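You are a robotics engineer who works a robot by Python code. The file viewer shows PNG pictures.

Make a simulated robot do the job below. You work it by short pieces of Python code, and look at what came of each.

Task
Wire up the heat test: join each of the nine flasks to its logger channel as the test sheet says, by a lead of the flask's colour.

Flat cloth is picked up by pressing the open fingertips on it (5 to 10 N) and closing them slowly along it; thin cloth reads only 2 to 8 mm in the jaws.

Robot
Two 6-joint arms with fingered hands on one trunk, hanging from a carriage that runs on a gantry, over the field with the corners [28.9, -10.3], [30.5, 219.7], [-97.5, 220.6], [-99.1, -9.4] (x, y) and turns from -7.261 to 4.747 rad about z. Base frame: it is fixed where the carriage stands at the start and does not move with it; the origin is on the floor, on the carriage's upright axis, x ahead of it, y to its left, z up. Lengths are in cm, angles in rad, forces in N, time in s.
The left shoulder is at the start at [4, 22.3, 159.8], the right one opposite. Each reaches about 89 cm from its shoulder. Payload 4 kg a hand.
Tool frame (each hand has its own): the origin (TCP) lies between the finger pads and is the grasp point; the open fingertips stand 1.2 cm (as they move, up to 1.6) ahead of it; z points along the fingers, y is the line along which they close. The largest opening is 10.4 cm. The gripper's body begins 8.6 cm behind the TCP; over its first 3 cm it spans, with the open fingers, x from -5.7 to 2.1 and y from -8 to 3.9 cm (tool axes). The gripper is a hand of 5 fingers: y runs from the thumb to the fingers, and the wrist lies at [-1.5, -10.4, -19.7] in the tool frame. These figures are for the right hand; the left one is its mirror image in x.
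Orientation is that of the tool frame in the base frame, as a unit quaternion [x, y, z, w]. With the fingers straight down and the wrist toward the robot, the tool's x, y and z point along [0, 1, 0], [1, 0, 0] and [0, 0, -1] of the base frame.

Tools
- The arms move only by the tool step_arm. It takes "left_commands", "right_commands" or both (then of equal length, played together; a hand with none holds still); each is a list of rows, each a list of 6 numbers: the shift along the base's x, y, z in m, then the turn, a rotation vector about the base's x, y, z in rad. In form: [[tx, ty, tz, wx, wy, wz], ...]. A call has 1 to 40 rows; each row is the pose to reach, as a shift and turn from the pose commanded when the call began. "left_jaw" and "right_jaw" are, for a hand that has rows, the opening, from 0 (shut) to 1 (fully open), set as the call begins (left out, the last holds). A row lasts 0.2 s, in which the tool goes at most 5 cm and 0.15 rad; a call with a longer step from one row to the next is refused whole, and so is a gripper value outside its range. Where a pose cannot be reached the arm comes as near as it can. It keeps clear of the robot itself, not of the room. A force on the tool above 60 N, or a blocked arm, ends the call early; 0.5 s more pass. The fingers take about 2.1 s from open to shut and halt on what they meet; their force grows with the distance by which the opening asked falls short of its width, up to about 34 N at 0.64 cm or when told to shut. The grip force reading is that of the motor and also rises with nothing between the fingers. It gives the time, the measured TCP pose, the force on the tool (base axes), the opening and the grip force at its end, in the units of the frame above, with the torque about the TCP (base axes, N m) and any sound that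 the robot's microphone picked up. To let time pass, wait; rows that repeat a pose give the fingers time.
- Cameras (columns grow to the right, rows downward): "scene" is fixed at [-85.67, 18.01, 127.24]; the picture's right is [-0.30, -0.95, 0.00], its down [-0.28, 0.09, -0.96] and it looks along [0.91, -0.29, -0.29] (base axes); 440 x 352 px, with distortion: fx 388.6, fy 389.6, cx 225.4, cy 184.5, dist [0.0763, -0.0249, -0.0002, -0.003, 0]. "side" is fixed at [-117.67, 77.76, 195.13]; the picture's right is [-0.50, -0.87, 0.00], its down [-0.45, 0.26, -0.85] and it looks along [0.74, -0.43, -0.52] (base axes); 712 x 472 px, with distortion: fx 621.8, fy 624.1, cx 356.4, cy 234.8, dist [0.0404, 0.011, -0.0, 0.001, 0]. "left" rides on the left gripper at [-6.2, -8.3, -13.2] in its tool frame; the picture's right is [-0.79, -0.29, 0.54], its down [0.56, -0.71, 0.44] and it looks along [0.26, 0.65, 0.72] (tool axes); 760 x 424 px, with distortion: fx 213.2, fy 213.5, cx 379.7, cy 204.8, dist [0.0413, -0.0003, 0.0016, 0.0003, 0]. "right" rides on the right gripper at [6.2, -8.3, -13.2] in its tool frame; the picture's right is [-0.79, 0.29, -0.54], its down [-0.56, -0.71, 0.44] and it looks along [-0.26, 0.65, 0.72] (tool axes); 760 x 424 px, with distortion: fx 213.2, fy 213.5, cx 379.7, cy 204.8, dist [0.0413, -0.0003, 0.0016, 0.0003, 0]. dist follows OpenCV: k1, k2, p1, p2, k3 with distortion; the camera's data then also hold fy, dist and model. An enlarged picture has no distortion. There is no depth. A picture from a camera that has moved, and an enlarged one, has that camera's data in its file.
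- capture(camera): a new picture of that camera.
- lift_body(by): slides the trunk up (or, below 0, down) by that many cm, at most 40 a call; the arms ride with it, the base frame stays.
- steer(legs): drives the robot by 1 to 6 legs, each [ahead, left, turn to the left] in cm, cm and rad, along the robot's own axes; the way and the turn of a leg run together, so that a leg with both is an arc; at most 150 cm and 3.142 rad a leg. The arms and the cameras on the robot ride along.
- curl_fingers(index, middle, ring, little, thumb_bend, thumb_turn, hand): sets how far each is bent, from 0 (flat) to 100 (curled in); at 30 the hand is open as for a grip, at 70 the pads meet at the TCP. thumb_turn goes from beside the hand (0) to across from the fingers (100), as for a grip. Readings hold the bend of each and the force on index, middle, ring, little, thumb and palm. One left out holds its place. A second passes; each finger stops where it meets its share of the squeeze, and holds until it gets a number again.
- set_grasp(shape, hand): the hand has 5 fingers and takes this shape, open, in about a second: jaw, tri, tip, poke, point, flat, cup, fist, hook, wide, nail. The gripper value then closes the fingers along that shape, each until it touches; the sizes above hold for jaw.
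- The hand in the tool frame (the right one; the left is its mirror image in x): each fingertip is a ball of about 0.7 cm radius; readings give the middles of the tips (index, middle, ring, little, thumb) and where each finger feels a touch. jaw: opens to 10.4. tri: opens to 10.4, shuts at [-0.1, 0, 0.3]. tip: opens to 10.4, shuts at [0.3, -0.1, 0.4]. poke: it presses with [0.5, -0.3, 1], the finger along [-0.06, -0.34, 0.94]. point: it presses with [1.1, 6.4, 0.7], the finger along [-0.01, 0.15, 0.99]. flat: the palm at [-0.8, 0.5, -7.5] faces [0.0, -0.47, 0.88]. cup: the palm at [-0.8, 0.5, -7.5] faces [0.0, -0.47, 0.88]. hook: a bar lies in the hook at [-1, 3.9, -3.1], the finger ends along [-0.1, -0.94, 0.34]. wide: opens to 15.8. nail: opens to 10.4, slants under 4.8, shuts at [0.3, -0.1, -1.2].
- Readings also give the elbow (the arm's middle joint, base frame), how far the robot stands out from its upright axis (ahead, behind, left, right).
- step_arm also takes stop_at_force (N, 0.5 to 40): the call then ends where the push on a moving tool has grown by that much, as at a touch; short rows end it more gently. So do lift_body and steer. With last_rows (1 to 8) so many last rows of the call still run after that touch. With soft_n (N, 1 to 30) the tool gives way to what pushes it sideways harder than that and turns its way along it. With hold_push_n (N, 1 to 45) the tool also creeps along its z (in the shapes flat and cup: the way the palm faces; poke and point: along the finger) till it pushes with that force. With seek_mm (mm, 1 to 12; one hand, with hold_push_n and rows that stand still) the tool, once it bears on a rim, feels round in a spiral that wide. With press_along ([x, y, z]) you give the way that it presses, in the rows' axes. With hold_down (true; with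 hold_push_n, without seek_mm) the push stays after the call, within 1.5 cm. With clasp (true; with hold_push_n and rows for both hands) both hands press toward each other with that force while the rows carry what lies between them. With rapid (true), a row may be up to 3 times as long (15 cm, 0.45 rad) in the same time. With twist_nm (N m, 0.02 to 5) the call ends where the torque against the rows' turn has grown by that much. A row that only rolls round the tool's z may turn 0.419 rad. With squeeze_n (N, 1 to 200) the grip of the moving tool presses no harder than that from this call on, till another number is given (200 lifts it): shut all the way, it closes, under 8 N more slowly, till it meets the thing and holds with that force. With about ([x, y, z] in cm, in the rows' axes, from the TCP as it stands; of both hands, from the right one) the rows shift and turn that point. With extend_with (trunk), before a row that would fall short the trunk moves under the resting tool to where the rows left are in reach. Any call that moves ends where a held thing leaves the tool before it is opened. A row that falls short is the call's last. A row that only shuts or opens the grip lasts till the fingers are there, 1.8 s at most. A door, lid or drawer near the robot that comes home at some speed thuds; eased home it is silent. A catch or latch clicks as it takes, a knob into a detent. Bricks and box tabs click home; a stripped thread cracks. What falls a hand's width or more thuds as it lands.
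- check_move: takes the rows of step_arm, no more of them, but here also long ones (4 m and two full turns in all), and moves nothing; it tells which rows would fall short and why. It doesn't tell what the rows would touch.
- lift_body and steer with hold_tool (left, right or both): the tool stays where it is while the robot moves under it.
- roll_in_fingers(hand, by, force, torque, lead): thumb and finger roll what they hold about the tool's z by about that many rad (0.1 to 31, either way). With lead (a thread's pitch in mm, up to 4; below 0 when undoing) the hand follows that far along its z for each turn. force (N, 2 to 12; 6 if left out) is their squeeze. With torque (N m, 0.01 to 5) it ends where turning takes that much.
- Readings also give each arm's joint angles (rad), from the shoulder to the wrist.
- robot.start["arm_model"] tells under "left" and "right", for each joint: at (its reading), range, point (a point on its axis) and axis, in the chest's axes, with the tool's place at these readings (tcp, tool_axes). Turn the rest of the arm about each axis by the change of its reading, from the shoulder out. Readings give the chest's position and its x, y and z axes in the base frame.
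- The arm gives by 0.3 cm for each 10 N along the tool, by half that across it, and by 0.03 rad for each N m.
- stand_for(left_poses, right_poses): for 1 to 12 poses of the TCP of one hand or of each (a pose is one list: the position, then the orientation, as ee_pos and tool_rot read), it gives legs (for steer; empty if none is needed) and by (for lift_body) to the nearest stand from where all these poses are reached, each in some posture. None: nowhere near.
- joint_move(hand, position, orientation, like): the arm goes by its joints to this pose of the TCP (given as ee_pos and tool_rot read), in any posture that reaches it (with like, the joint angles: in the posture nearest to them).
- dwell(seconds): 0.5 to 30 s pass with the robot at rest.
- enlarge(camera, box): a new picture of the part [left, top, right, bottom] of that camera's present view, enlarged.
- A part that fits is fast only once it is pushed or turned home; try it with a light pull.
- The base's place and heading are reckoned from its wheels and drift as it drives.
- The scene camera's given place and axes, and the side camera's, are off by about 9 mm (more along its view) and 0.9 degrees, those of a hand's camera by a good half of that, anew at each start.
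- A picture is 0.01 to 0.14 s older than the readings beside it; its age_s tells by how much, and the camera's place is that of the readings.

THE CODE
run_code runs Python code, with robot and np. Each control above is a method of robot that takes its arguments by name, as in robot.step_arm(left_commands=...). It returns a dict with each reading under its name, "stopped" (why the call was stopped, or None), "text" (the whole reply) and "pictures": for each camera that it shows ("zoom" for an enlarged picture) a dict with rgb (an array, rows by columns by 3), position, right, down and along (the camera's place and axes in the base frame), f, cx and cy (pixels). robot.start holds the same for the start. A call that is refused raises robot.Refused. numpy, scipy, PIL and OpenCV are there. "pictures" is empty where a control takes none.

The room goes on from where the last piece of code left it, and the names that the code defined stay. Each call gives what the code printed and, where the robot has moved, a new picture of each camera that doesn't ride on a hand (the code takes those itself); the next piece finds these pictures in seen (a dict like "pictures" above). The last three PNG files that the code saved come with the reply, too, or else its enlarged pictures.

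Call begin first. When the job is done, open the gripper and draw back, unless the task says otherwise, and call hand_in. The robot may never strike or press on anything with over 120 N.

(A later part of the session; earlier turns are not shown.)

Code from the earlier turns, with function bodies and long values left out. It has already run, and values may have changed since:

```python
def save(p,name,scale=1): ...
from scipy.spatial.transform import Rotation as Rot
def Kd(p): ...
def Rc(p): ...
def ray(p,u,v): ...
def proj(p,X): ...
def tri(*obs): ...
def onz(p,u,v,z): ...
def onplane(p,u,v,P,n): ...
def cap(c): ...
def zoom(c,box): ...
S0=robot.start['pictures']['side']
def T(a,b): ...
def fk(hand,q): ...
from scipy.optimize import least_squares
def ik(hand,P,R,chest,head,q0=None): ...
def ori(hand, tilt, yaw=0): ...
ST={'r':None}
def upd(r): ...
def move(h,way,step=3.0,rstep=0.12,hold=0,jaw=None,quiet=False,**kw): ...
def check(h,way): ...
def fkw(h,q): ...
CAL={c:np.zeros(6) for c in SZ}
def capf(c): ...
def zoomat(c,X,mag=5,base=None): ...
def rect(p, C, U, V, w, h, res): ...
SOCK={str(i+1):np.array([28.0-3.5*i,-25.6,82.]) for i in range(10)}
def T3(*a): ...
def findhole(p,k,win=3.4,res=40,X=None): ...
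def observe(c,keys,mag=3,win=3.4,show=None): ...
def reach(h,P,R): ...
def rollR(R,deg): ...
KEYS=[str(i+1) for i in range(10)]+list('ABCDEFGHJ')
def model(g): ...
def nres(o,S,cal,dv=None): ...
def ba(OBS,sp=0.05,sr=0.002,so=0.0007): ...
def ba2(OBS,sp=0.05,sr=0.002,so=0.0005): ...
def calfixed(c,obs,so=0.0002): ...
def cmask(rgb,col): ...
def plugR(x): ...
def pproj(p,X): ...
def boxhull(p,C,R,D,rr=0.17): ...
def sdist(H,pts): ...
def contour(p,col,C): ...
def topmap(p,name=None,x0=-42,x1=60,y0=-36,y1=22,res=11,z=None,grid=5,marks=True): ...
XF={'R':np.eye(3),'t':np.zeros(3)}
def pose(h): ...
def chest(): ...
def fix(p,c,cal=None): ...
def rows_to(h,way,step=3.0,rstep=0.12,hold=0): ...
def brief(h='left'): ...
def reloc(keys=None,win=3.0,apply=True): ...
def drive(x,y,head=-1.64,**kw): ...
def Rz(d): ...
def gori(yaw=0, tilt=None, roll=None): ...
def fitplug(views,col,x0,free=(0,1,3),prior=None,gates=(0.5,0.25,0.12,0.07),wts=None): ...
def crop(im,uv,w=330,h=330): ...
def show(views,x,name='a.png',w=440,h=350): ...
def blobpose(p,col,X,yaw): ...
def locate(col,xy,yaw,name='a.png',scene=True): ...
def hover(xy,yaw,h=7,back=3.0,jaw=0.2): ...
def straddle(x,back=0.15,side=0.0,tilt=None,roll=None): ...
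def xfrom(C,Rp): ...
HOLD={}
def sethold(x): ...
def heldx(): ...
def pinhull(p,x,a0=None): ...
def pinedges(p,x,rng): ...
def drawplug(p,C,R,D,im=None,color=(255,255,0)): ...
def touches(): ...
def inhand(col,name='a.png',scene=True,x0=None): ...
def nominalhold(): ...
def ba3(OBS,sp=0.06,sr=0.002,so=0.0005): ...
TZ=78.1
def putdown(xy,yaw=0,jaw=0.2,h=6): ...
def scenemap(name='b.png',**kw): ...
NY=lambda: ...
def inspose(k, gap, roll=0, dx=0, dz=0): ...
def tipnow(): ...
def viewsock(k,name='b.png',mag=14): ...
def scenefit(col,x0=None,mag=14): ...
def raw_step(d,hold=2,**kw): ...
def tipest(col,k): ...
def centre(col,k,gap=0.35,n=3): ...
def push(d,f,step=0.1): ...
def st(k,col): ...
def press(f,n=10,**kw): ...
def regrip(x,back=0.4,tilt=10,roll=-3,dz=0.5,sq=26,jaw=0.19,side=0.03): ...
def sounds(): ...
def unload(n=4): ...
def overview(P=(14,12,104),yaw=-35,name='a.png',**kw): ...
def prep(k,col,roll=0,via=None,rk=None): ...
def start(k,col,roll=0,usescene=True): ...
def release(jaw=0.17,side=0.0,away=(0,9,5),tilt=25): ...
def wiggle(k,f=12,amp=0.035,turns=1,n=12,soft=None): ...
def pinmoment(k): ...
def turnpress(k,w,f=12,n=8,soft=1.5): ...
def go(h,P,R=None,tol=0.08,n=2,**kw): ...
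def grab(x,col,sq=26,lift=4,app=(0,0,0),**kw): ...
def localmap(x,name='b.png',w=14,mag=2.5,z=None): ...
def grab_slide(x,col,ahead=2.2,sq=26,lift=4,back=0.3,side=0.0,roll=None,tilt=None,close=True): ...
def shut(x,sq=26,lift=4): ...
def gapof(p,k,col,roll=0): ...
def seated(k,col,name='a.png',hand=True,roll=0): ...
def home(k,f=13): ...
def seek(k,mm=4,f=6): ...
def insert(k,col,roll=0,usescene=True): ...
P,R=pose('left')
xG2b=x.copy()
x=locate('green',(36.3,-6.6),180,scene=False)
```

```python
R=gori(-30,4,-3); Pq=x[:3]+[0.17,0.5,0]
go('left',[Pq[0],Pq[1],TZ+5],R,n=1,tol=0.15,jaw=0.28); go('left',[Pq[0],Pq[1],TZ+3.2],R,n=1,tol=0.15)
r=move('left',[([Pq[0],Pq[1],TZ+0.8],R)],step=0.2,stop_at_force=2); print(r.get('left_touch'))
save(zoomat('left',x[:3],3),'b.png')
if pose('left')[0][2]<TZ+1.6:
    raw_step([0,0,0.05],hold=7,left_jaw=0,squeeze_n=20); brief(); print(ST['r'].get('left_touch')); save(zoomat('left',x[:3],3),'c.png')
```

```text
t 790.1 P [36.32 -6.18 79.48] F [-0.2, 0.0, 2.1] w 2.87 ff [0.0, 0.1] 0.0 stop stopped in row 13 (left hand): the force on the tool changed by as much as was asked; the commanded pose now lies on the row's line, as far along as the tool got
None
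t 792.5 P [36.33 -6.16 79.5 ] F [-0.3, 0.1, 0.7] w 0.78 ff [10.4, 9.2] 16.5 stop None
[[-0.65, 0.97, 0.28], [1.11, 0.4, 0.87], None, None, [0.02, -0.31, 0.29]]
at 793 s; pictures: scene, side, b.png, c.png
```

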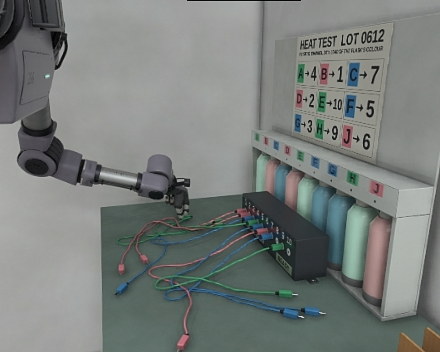

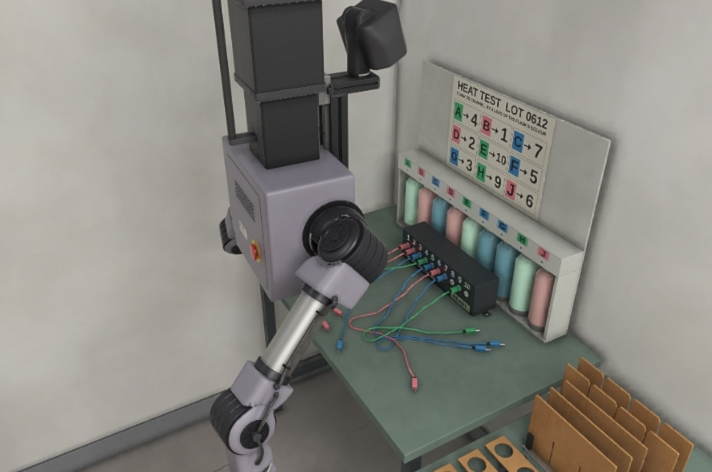

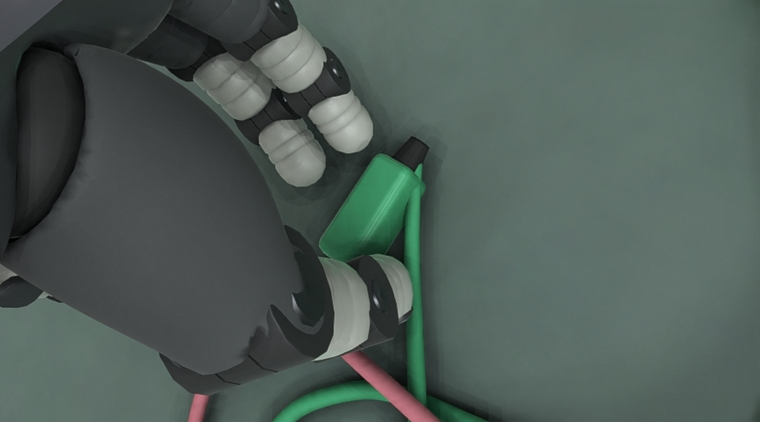

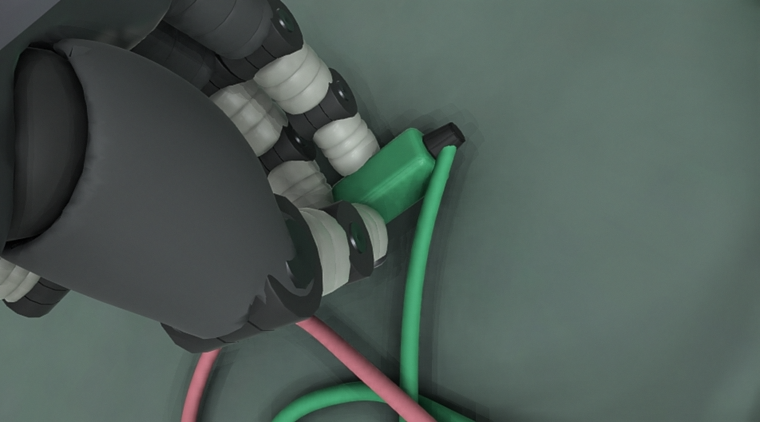

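```python
Sf=fix(S0,'side'); print('wall foot',onz(Sf,60,460,0),onz(Sf,250,405,0))
P,R=pose('left'); move('left',[(P+[0.5,-0.3,1.5],R)],step=0.5)
go('left',[42,-6,81.5],gori(-55,4),n=0,step=1); go('left',[47,-1,81.5],gori(-90,4),n=0,step=1); brief()
TILT=4; putdown((47,0),yaw=-90,jaw=0.22); TILT=7
go('left',[38,-4,92],gori(-20),n=0); save(cap('left'),'a.png',1.4)
go('left',[32,-12,91],gori(12,10),n=0)
hover(xG2b[:2],19,h=8,jaw=0.17)
x=locate('green',xG2b[:2],19,scene=False,name=None); localmap(x)
```

```text
wall foot [73.19 94.9  -0.  ] [61.97 23.93  0.  ]
t 793.9 P [36.82 -6.4  81.1 ] F [-1.1, 0.3, -0.5] w 0.78 ff [10.3, 8.6] 16.2 stop None
t 797.7 P [46.91 -1.22 81.7 ] F [-0.1, 0.2, -0.9] w 0.8 ff [11.1, 7.2] 16.5 stop None
down at [47.12  0.17 79.49] [-0.1, -0.7, 1.3]
t 805.6 P [47.22  0.12 84.69] F [0.1, 0.3, -0.9] w 2.44 ff [0.0, 0.0] 0.0 stop None
Traceback (most recent call last):
  File "code89", line 6, in <module>
    go('left',[38,-4,92],gori(-20),n=0); save(cap('left'),'a.png',1.4)
    ~~^^^^^^^^^^^^^^^^^^^^^^^^^^^^^^^^^
  File "code53", line 9, in go
    raise RuntimeError('move ended short: %s aim %s ang %.2f q %s %s'%(p,P,ang,r[h+'_joint angles'],r['stopped'] or r['text'].split('\n')[-1]))
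RuntimeError: move ended short: [47.1  -0.03 84.74] aim [38. -4. 92.] ang 1.21 q [-0.808, 1.454, 0.0, 1.346, 2.864, -0.227, -1.316] chest axes: [[-0.0746, -0.9972, 0.0], [0.9972, -0.0746, 0.0], [0.0, 0.0, 1.0]]
at 806 s; pictures: scene, side
```

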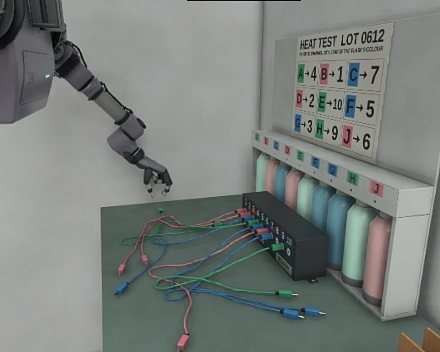

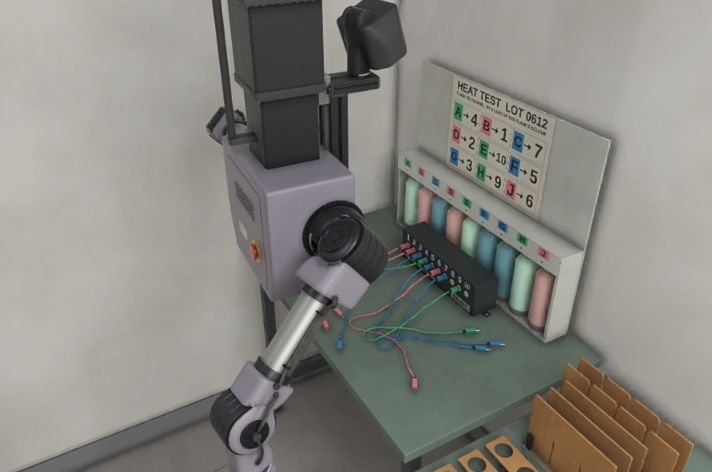

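```python
upd(robot.lift_body(by=12)); drive(-22,40); brief()
def jmove(P,R,like):
    Pb=XF['R'].T@(np.array(P,float)-XF['t']); q=Rot.from_matrix(XF['R'].T@R).as_quat()
    r=upd(robot.joint_move(hand='left',position=[float(v) for v in Pb],orientation=[float(v) for v in q],like=like)); brief(); print(r['left_joint angles'])
jmove([32,0,100],gori(-20,10),[-0.2,0.6,0,1.7,-0.1,-1.2,1.6])
save(cap('left'),'a.png',1.4)
```

```text
drive [-22.13  39.82 146.7 ] None
t 809.5 P [40.93  5.81 96.65] F [1.3, 1.1, 0.0] w 2.44 ff [0.0, 0.1] 0.0 stop None
t 813.4 P [32.01  0.05 99.93] F [0.0, 0.1, 0.7] w 2.44 ff [0.0, 0.0] 0.0 stop None
[-0.426, 0.792, 0.0, 1.854, -0.009, -1.215, 1.768]
at 813 s; pictures: scene, side, a.png
```

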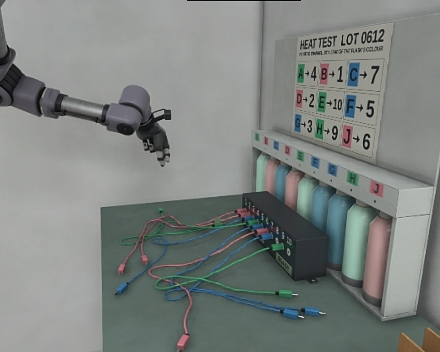

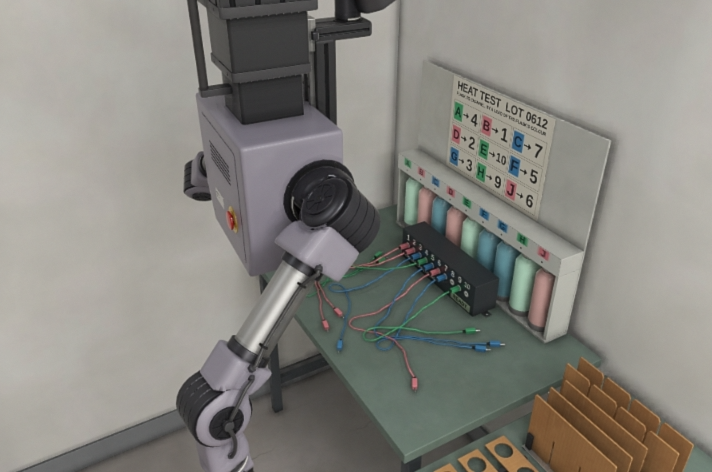

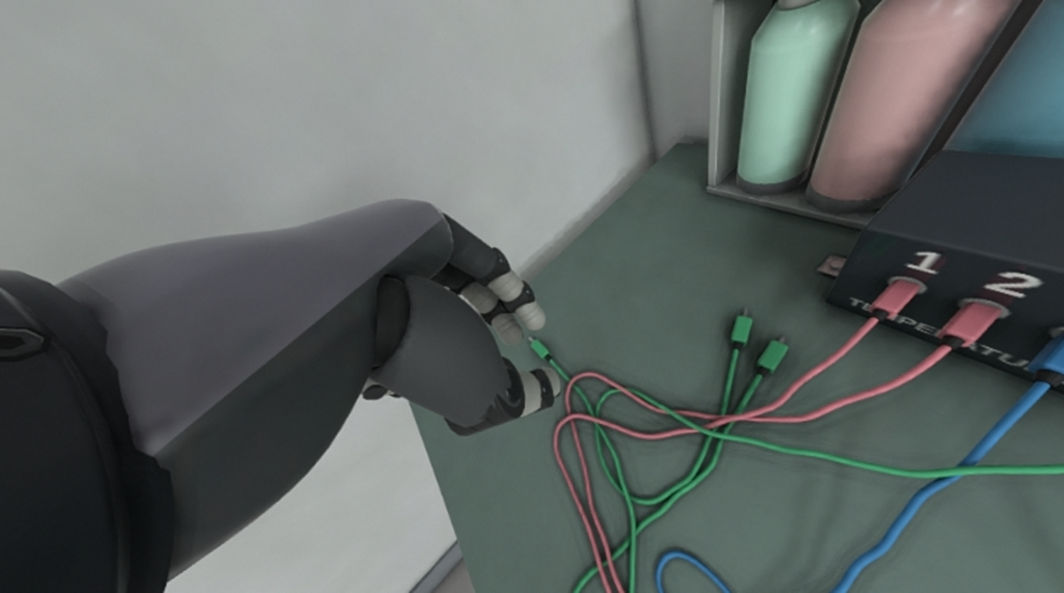

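```python
go('left',[32,-6,101],gori(-10,30),n=0)
drive(-14,33); go('left',[32,-10,102],gori(-15,35),n=0); reloc(['A','B','C','D','E'])
go('left',[32,-12,103],gori(12,10),n=0); upd(robot.lift_body(by=-11))
hover(xG2b[:2],19,h=8,jaw=0.17)
x=locate('green',xG2b[:2],19,scene=False); localmap(x)
ok=grab(x,'green',lift=5,back=0.35,side=0.12); print(ok)
def tug(P,R=None,f=4,step=0.5):
    # slow move that stops if a cord pulls
    P=np.array(P,float); R=pose('left')[1] if R is None else R
    while True:
        p,R0_=pose('left'); d=P-p; L=np.linalg.norm(d); s=min(1,17/max(L,1e-6))
        Ri=Rot.from_rotvec(s*Rot.from_matrix(R@R0_.T).as_rotvec()).as_matrix()@R0_
        r=move('left',[(p+d*s,Ri)],step=step,stop_at_force=f,quiet=True)
        if r['stopped'] or np.linalg.norm(pose('left')[0]-p-d*s)>1.2: raise RuntimeError('tug ended early %s %s %s %s'%(pose('left')[0],r['left_force'],r['left_joint angles'],r['stopped']))
        if s==1: break
if ok:
    tug([35,-19,91],gori(5)); upd(robot.lift_body(by=11,stop_at_force=4)); brief()
    print(reach('left',*inspose('A',-1.4)))
save(zoom('scene',[60,100,340,352]),'c.png',2.3)
```

```text
drive [-13.87  32.95 146.67] None
reloc 3 [ 0.12  0.04 -0.04] [-0.  0.  0.] rms 0.06
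q [0.215, 0.164, 0.0, 1.382, -0.532, -1.733, 1.918]
plug [ 30.01 -17.    78.73] 18.1 [287] 0.022
second look differs [ 30.12 -17.07  78.73   0.42   0.     0.  ] [284] 0.029
touch at [ 29.95 -16.75  79.18] aim [ 30.05 -16.62] [-0.3, 0.0, -0.2] [None, None, None, None, [0.53, -1.8, 1.09]]
t 830.9 P [ 30.01 -16.58  84.2 ] F [-0.4, -0.5, 0.0] w 0.65 ff [12.8, 10.8] 23.5 stop None
[[-0.56, 0.56, 0.43], [1.0, 0.57, 0.28], None, None, [0.16, -0.72, 0.29]] [-0.19 -0.05  0.48]
True
t 842.3 P [ 34.97 -19.1  101.84] F [0.0, 0.2, 0.2] w 0.65 ff [13.9, 9.7] 23.6 stop None
(array([ 0.86,  0.31,  0.  ,  0.44, -0.52, -1.14,  1.63]), np.float64(0.0), np.float64(0.41))
at 842 s; pictures: scene, side, a.png, b.png, c.png
```

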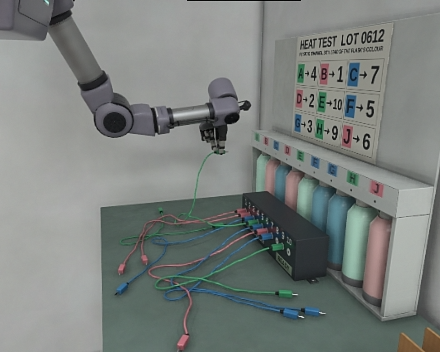

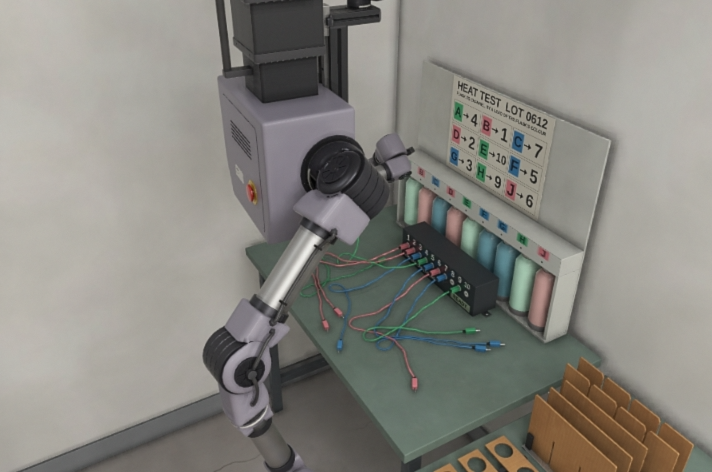

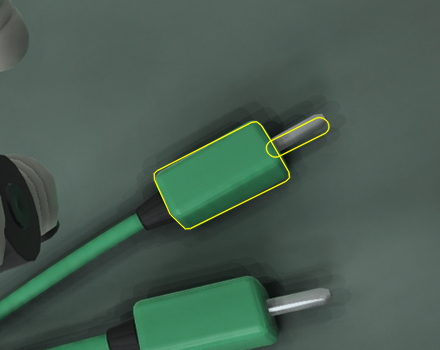

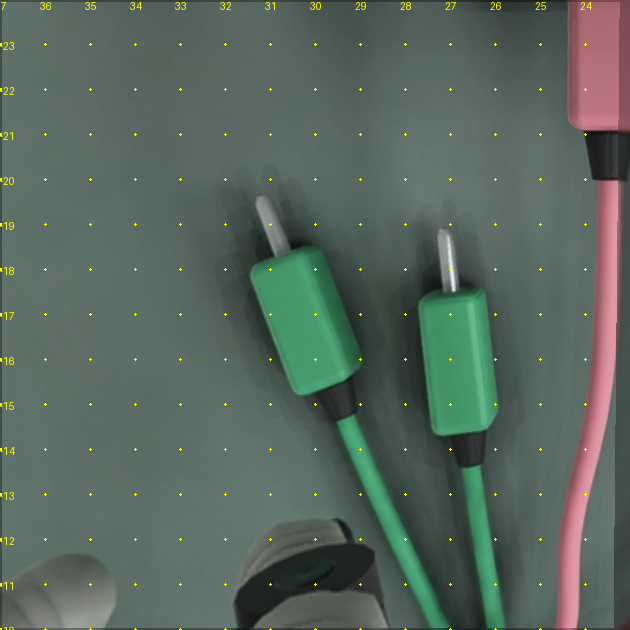

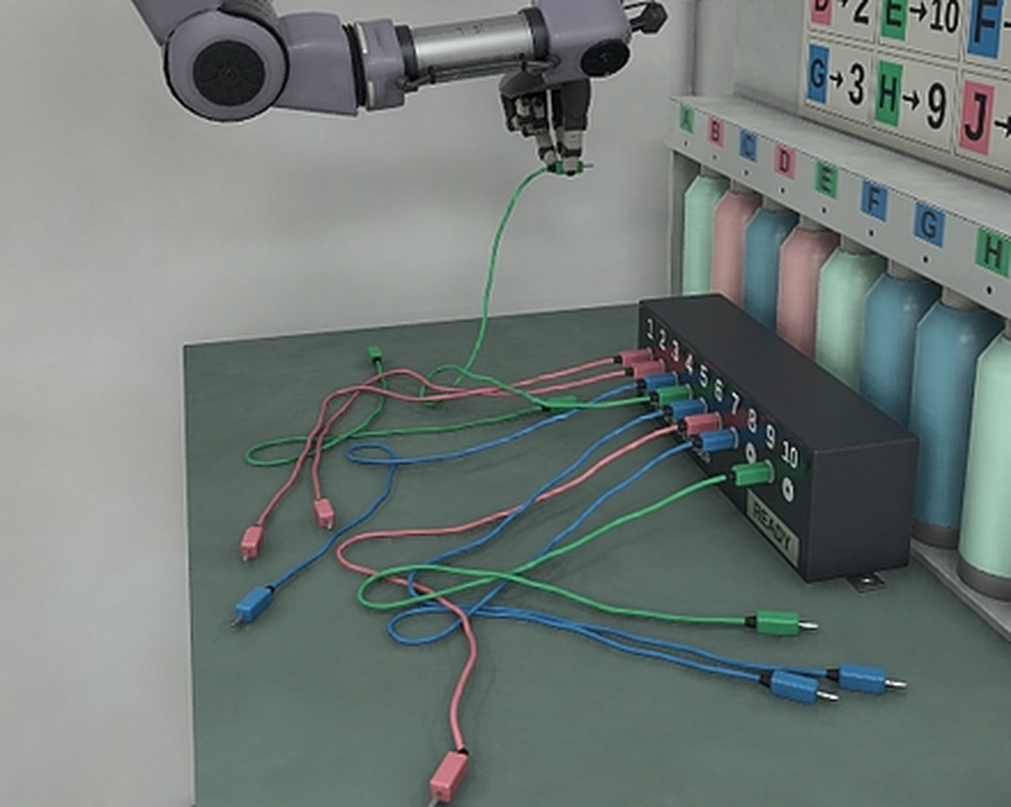

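```python
drive(-12,27,hold_tool='left')
P,R=inspose('A',7,0); tug(P,R); brief()
reloc(['A','B','C']); x=inhand('green')
save(zoom('scene',[130,110,270,250]),'c.png',2.3)
```

```text
drive [-11.92  27.02 146.42] None
t 847.8 P [ 39.73 -24.22 102.51] F [0.2, 0.1, -0.2] w 0.64 ff [13.7, 9.2] 23.1 stop None
reloc: too few 2
held C [-0.08 -0.12  0.58] tip [-2.92  0.04  0.99] ypr [ 2.9 -0.8 -1.5] scene off [-0.   -0.06  0.03] [95, 94, 17, 13] 0.008
at 848 s; pictures: scene, side, a.png, c.png
```

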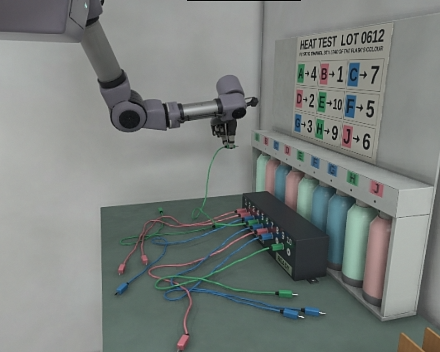

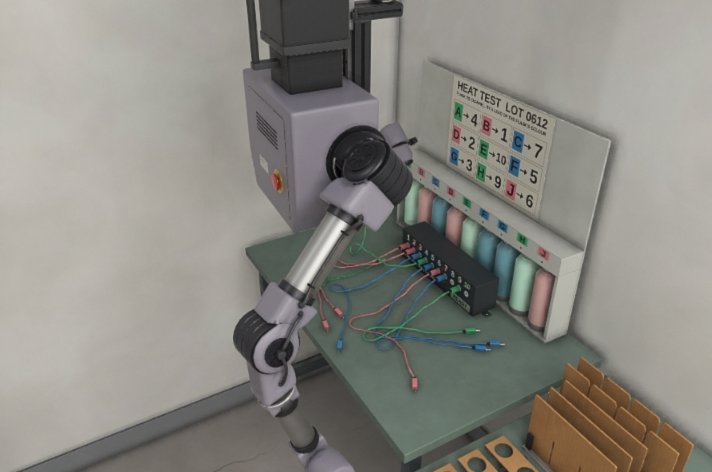

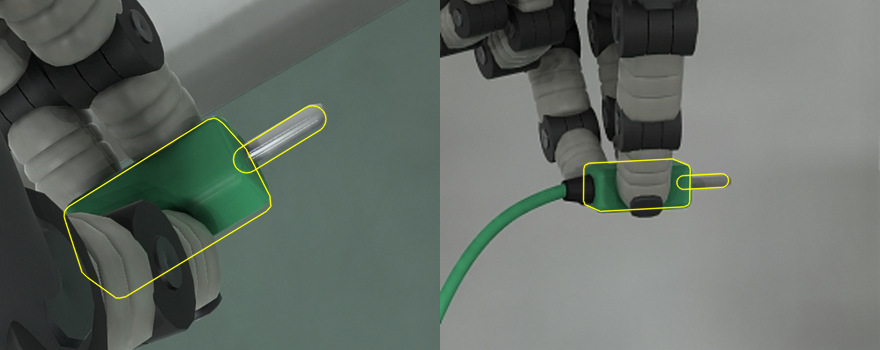

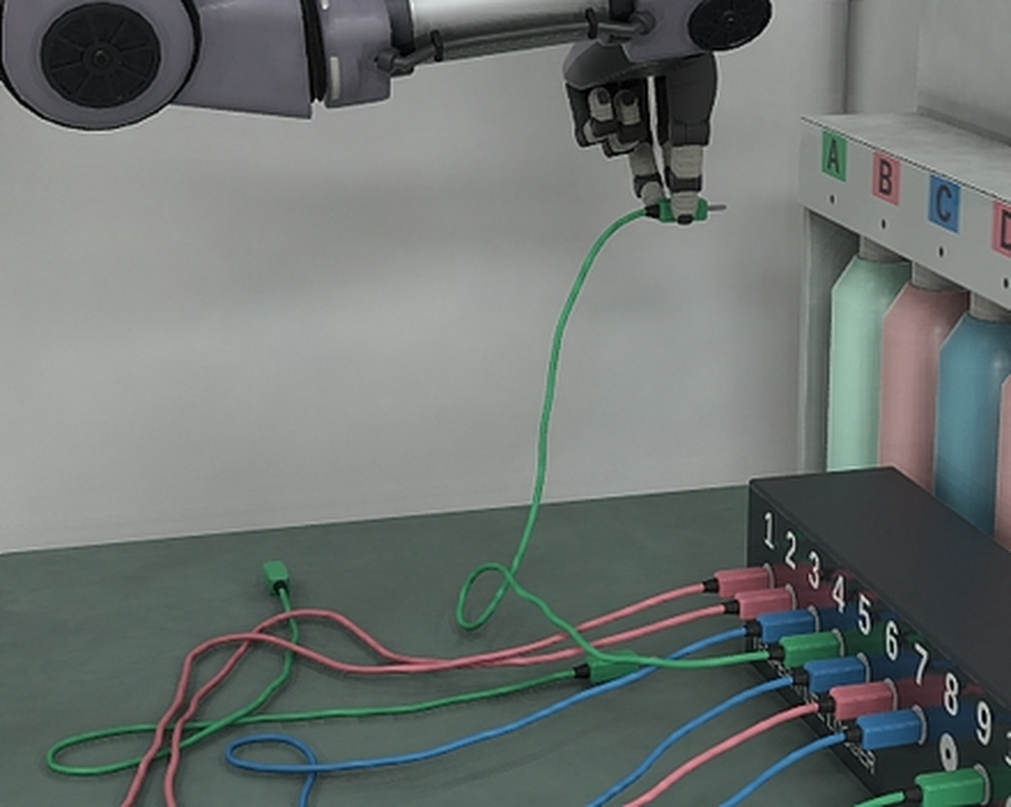

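```python
def reloc(keys=None,win=3.0,apply=True):
    o=observe('left',keys or KEYS,mag=3,win=win)
    if len(o)<2: print('reloc: too few',len(o)); return
    c0=pose('left')[0]
    def f(x):
        Rr=Rot.from_rotvec([x[4],x[5],x[3]]).as_matrix(); S={k:Rr.T@(v-c0-x[:3])+c0 for k,v in SOCK.items()}
        return np.concatenate([x[:2]/0.5,[x[2]/0.08,x[3]/(0.01 if len(o)>2 else 0.003)],x[4:]/0.002]+[nres(q,S,CAL['left'])/0.0007 for q in o])
    s=least_squares(f,np.zeros(6),loss='soft_l1'); x=s.x
    print('reloc',[q['k'] for q in o],x[:3],np.round(x[3:],4),'rms',round(np.sqrt(np.mean(s.fun[6:]**2)),2))
    if apply:
        Rr=Rot.from_euler('z',x[3]).as_matrix(); XF['t']=Rr@(XF['t']-c0)+c0+np.r_[x[:2],0]; XF['R']=Rr@XF['R']
reloc(['A','B','C'])
sn=insert('A','green',roll=0)
x=seated('A','green',hand=False,name='b.png')
```

```text
reloc ['A', 'B'] [-0.  -0.1 -0. ] [-0.  0. -0.] rms 0.19
 tip-socket [0.16 0.75 0.29] scene-read [-0.05 -0.04]
 tip-socket [-0.11  0.61  0.03] scene-read [ 0.01 -0.05]
 tip-socket [0.13 0.51 0.08] scene-read [-0.04  0.12]
started: tip [ 0.26 -0.47 -0.05] [ 0.27 -0.44 -0.05] F [-0.8, 1.4, 0.1] stop
 turn [0.3 0.  1.4] tip [ 0.21 -0.89 -0.15] [-0.8, 12.1, 3.1] M [ 0.04  0.02 -0.01] [ 0.8 -0.9 -0.1] [14.4, 9.4] [] None
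 turn [ 0.8  0.  -0.1] tip [ 0.2  -1.12 -0.08] [0.2, 13.8, 2.9] M [-0.01 -0.01  0.07] [ 1.1 -1.3  0. ] [13.1, 12.0] [] None
 turn [-0.2 -0.   1.4] tip [ 0.26 -1.08 -0.24] [-0.2, 12.1, 1.3] M [-0.02 -0.    0.04] [ 2.3 -1.4  0.3] [13.0, 12.4] [] None
 turn [-0.3 -0.   0.8] tip [ 0.27 -1.12 -0.2 ] [-0.8, 14.8, 1.3] M [-0.01 -0.02  0.03] [ 3.3 -1.   0.3] [12.7, 12.8] [] None
 turn [-0.2 -0.   0.7] tip [ 0.31 -1.63  0.09] [-0.2, 14.5, 1.8] M [ 0.01 -0.03  0.01] [ 3.9 -1.   0. ] [12.6, 12.8] ['heard: snap'] None
 turn [0. 0. 0.] tip [ 0.3  -1.65  0.08] [-0.3, 16.4, 3.3] M [ 0.02  0.   -0.03] [ 3.9 -1.   0. ] [13.0, 12.5] [] None
snap True
A gap -0.25 roll -11.2 120
at 866 s; pictures: scene, side, b.png
```

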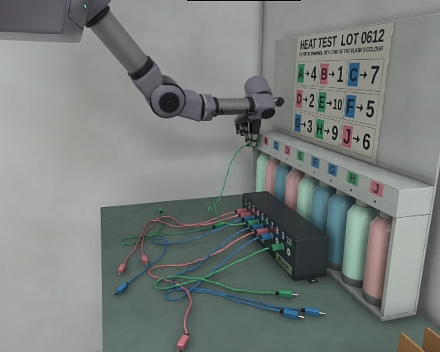

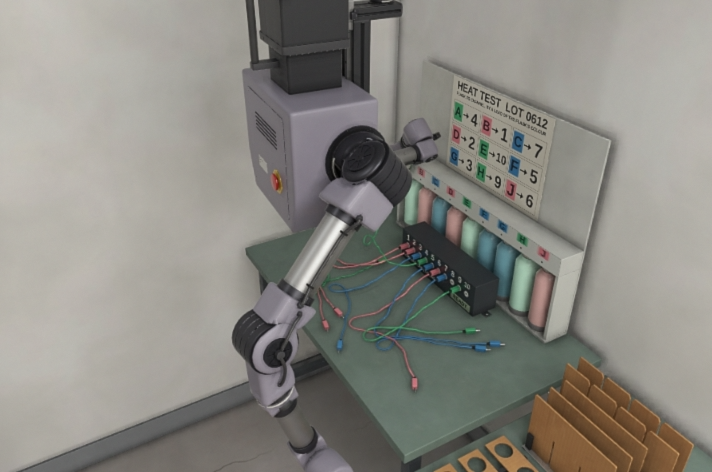

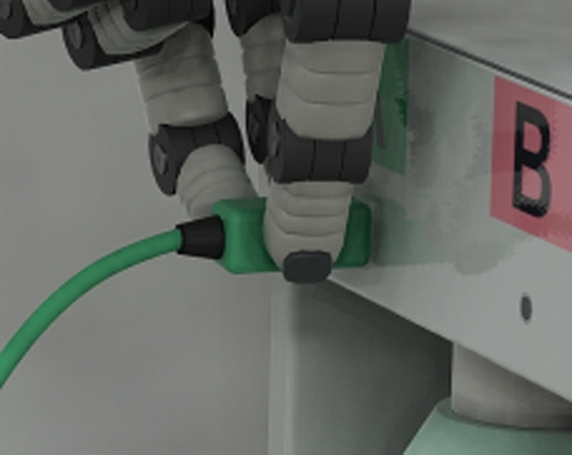

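```python
release(jaw=0.19,away=(-3,10,5))
x=seated('A','green',name='b.png')
go('left',[32,-10,108],gori(-10,15),n=0)
drive(-30,54); print(ST['r']['left_joint angles'])
go('left',[12,12,104],gori(-50,10),n=0); upd(robot.lift_body(by=-11)); print(ST['r']['left_joint angles'])
scenemap('c.png',y1=30); save(cap('left'),'a.png',1.4)
```

```text
unload [-0.28 16.4   3.3 ] -> [1.08, 4.0, -0.43]
  unload [ 1.08  4.   -0.43] -> [-1.45, 3.23, 1.12]
  unload [-1.45  3.23  1.12] -> [0.36, 0.53, -0.05]
 light pull [0.2, -1.6, -0.7] True []
  unload [ 0.2 -1.6 -0.7] -> [-0.22, -1.52, -0.11]
  unload [-0.22 -1.52 -0.11] -> [0.32, -1.17, -1.8]
t 874.2 P [ 39.79 -32.84 102.69] F [-0.7, 0.5, -0.2] w 2.14 ff [0.1, 0.1] 0.0 stop None
A gap -0.32 roll -11.2 136
drive [-29.97  53.72 146.44] None
[-0.38, 0.548, 0.0, 2.248, -0.222, -1.684, 1.77]
[-0.449, 0.703, 0.0, 2.124, 0.019, -1.143, 1.311]
at 885 s; pictures: scene, side, b.png, c.png, a.png
```

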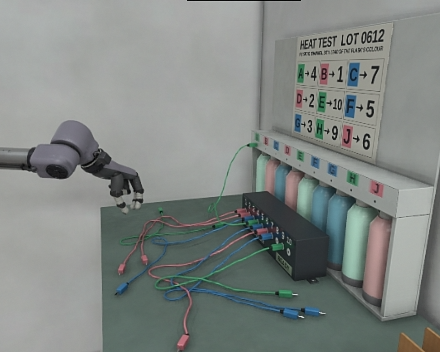

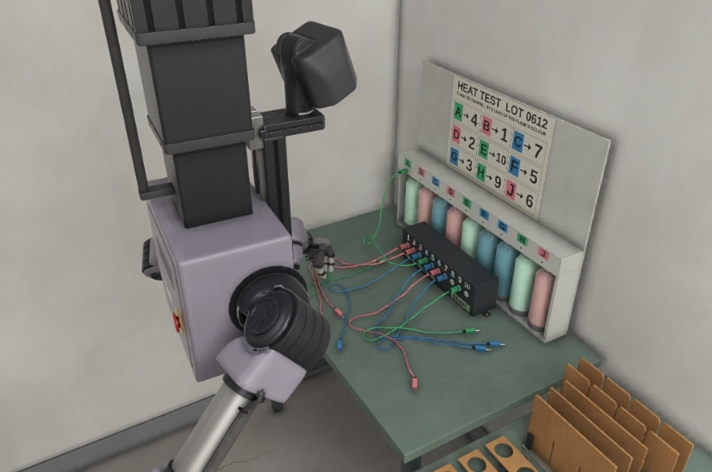

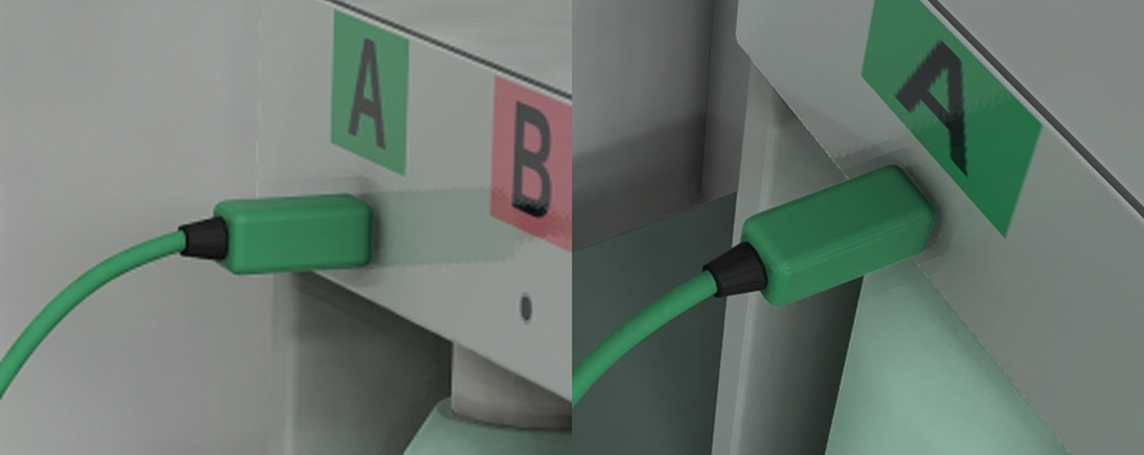

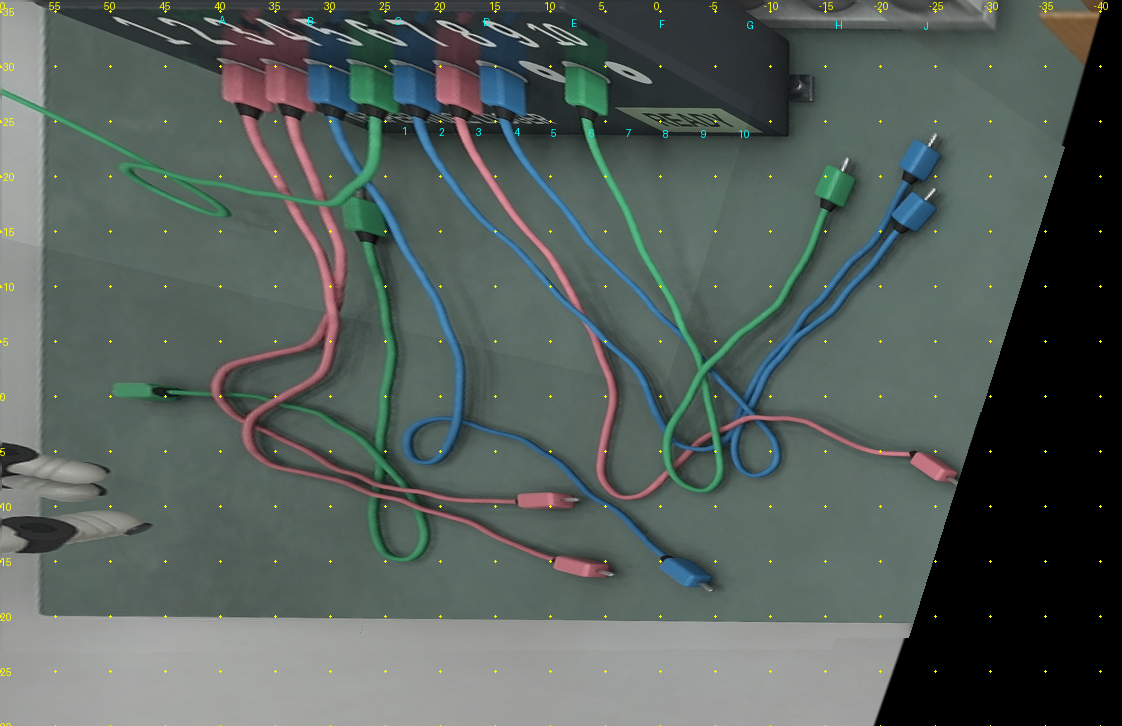

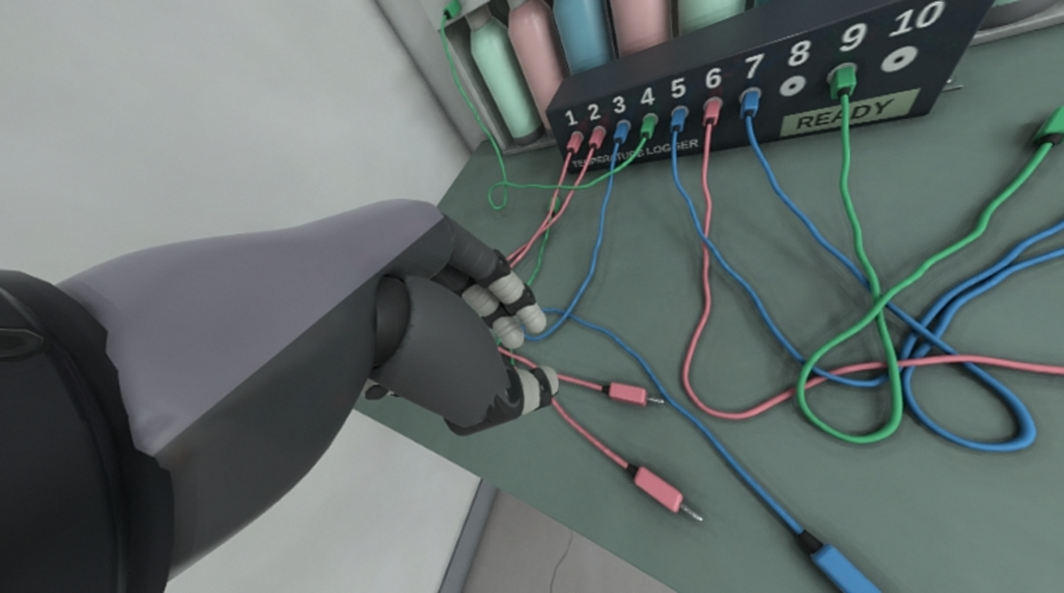

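```python
reloc(['8','10'])
print(reach('left',[7,15.6,79.3],gori(-100)))
drive(-24,58,hold_tool='left'); print(reach('left',[7,15.6,79.3],gori(-100)))
go('left',[9,15,90],gori(-85),n=0)
hover((7,15.6),-100,h=8,jaw=0.19)
x=locate('red',(7,15.6),-100,scene=False); localmap(x)
ok=grab(x,'red',lift=5,back=0.35); print(ok,ST['r']['left_joint angles'])
```

```text
reloc ['8', '10'] [-0.02 -0.08  0.04] [ 0. -0.  0.] rms 0.33
(array([-0.45,  0.59,  0.  ,  1.83,  0.65, -0.63,  0.02]), np.float64(0.0), np.float64(0.69))
drive [-23.97  57.91 135.6 ] None
(array([-0.28,  0.36,  0.  ,  1.81,  0.49, -0.81, -0.04]), np.float64(0.0), np.float64(0.71))
q [-0.337, 0.564, 0.0, 1.976, 0.557, -0.869, 0.14]
plug [ 6.84 15.31 78.73] -104.8 [163] 0.011
touch at [ 6.96 15.07 79.36] aim [ 7.13 15.14] [0.5, 1.1, 2.7] [None, None, None, None, [0.58, -2.05, 1.19]]
t 899.7 P [ 6.96 15.21 84.39] F [0.5, -0.1, 0.1] w 0.76 ff [12.5, 12.6] 24.9 stop None
[[-0.66, 0.81, 0.41], [1.0, 0.73, 0.34], None, None, [0.08, -0.64, 0.25]] [-0.13 -0.05  0.64]
True [-0.291, 0.452, 0.0, 1.95, 0.565, -0.927, -0.021]
at 900 s; pictures: scene, side, a.png, b.png
```

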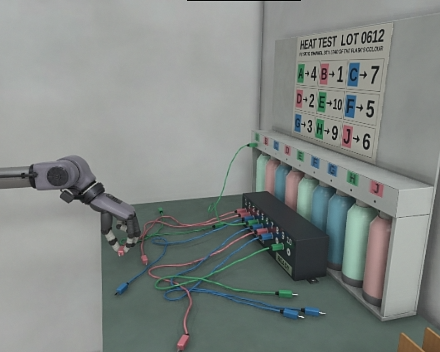

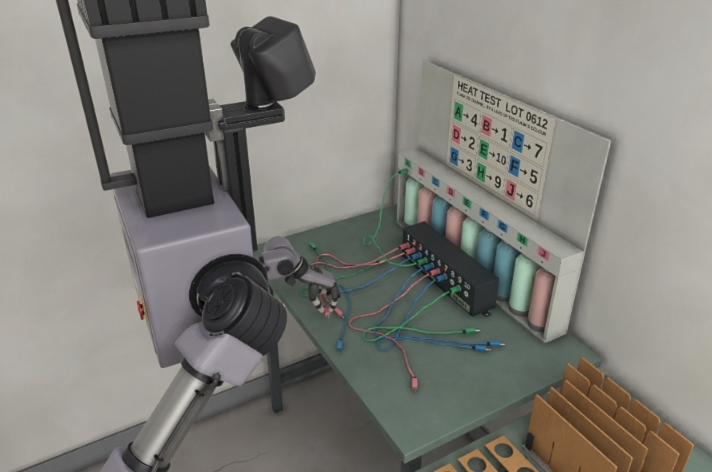

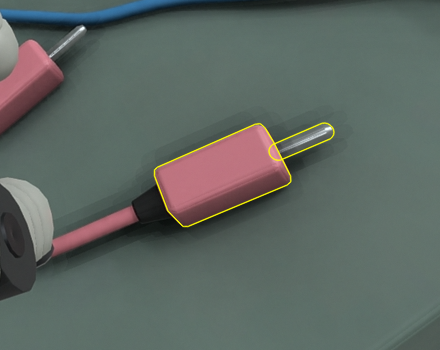

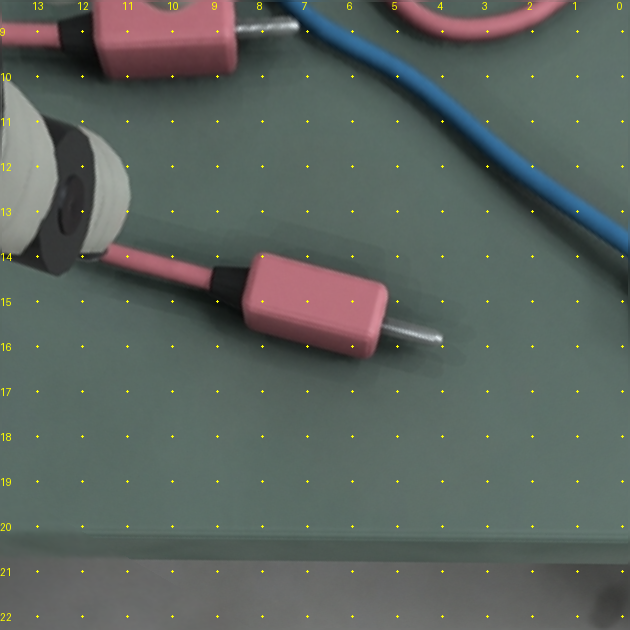

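```python
import inspect
brief()
print(SOCK)
print(HOLD)
```

```text
t 899.7 P [ 6.96 15.21 84.39] F [0.5, -0.1, 0.1] w 0.76 ff [12.5, 12.6] 24.9 stop None
{'1': array([ 23.21, -24.15,  84.23]), '2': array([ 19.81, -24.12,  84.23]), '3': array([ 16.41, -24.09,  84.23]), '4': array([ 13.01, -24.06,  84.23]), '5': array([  9.61, -24.03,  84.23]), '6': array([  6.21, -23.99,  84.23]), '7': array([  2.81, -23.96,  84.23]), '8': array([ -0.59, -23.93,  84.23]), '9': array([ -3.98, -23.9 ,  84.23]), '10': array([ -7.38, -23.87,  84.23]), 'A': array([ 39.8 , -34.3 , 102.01]), 'B': array([ 31.81, -34.22, 102.01]), 'C': array([ 23.81, -34.15, 102.01]), 'D': array([ 15.81, -34.08, 102.01]), 'E': array([  7.82, -34.  , 102.01]), 'F': array([ -0.18, -33.93, 102.01]), 'G': array([ -8.18, -33.85, 102.01]), 'H': array([-16.18, -33.78, 102.01]), 'J': array([-24.17, -33.7 , 102.01])}
{'C': array([-0.13, -0.05,  0.64]), 'R': array([[-0.99,  0.01, -0.12],
       [ 0.01,  1.  ,  0.05],
       [ 0.12,  0.05, -0.99]])}
at 900 s; pictures: none, as the robot has not moved
```

```python
scenemap('c.png',y1=30)
p=robot.capture(camera='scene')['pictures']['scene']
from PIL import Image
Image.fromarray(p['rgb']).resize((880,704),Image.LANCZOS).save('a.png')
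p=robot.capture(camera='side')['pictures']['side']
Image.fromarray(p['rgb']).save('b.png')
print(pose('left'))
```

```text
(array([ 6.96, 15.21, 84.39]), array([[ 0.96, -0.25, -0.13],
       [-0.25, -0.97, -0.02],
       [-0.12,  0.05, -0.99]]))
at 900 s; pictures: c.png, a.png, b.png
```

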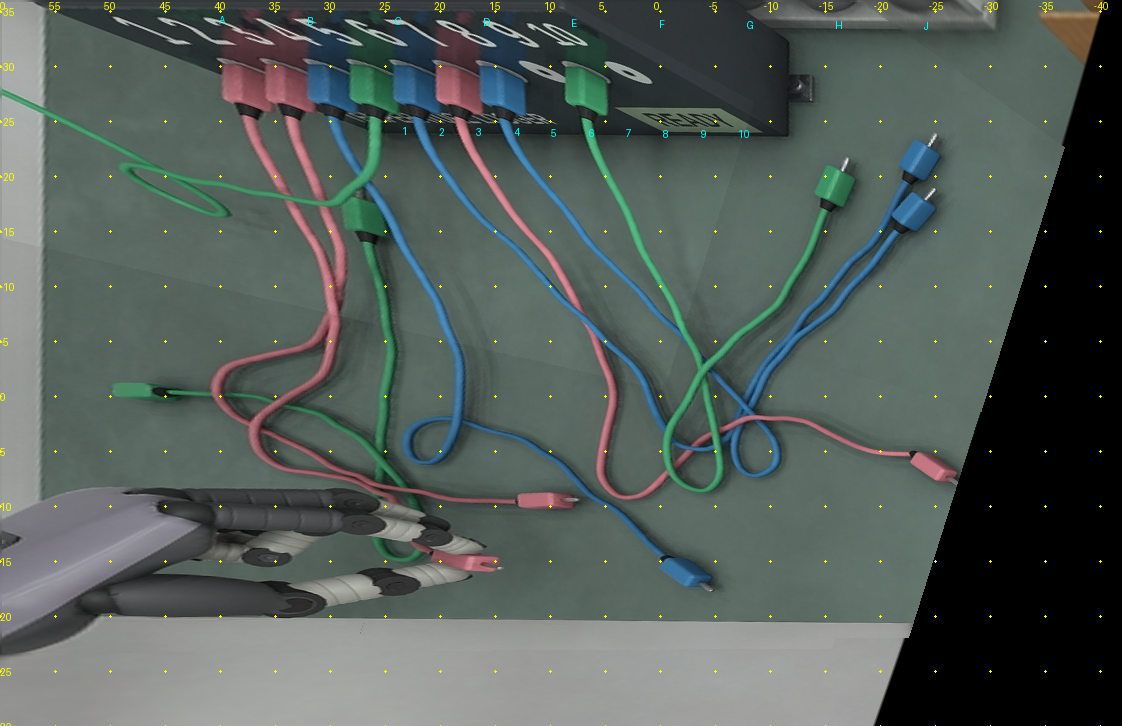

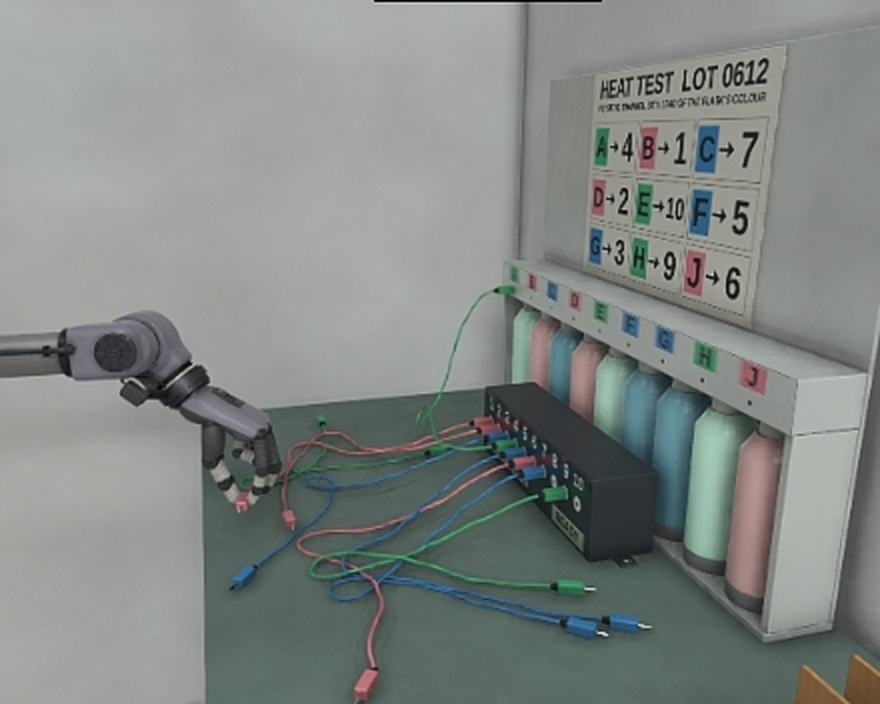

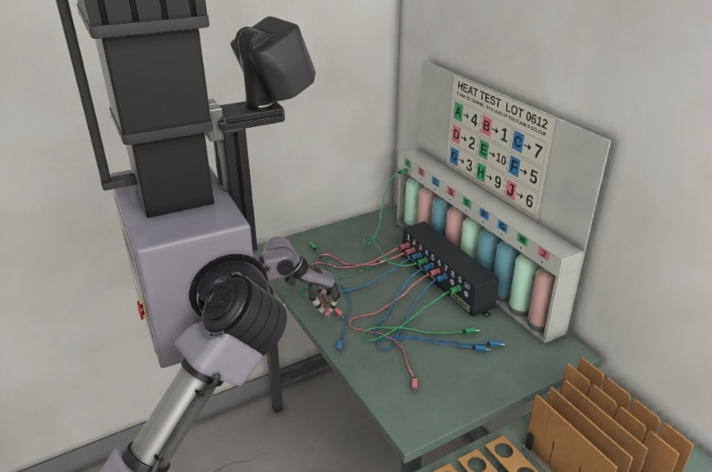

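```python
print(reach('left',np.array([14,13,92.]),gori(-60)), reach('left',np.array([22,8,94.]),gori(0)))
tug(np.array([14,13,92.]),gori(-60)); brief()
tug(np.array([22,8,94.]),gori(0)); brief()
print(chest())
scenemap('c.png',y1=30)
```

```text
(array([-0.25,  0.46,  0.  ,  2.06,  0.01, -1.2 ,  0.89]), np.float64(0.0), np.float64(0.45)) (array([ 0.2 ,  0.3 ,  0.  ,  1.62, -0.41, -1.72,  1.55]), np.float64(0.0), np.float64(0.29))
t 904.5 P [14.   12.85 92.08] F [0.1, -0.3, -0.6] w 0.83 ff [13.6, 11.0] 24.5 stop None
t 909.0 P [22.01  8.13 93.84] F [0.4, 0.2, -0.3] w 0.83 ff [13.0, 12.1] 25.1 stop None
(array([-23.95,  57.93, 135.6 ]), array([[-0.07,  1.  , -0.  ],
       [-1.  , -0.07, -0.  ],
       [-0.  ,  0.  ,  1.  ]]))
at 909 s; pictures: scene, side, c.png
```

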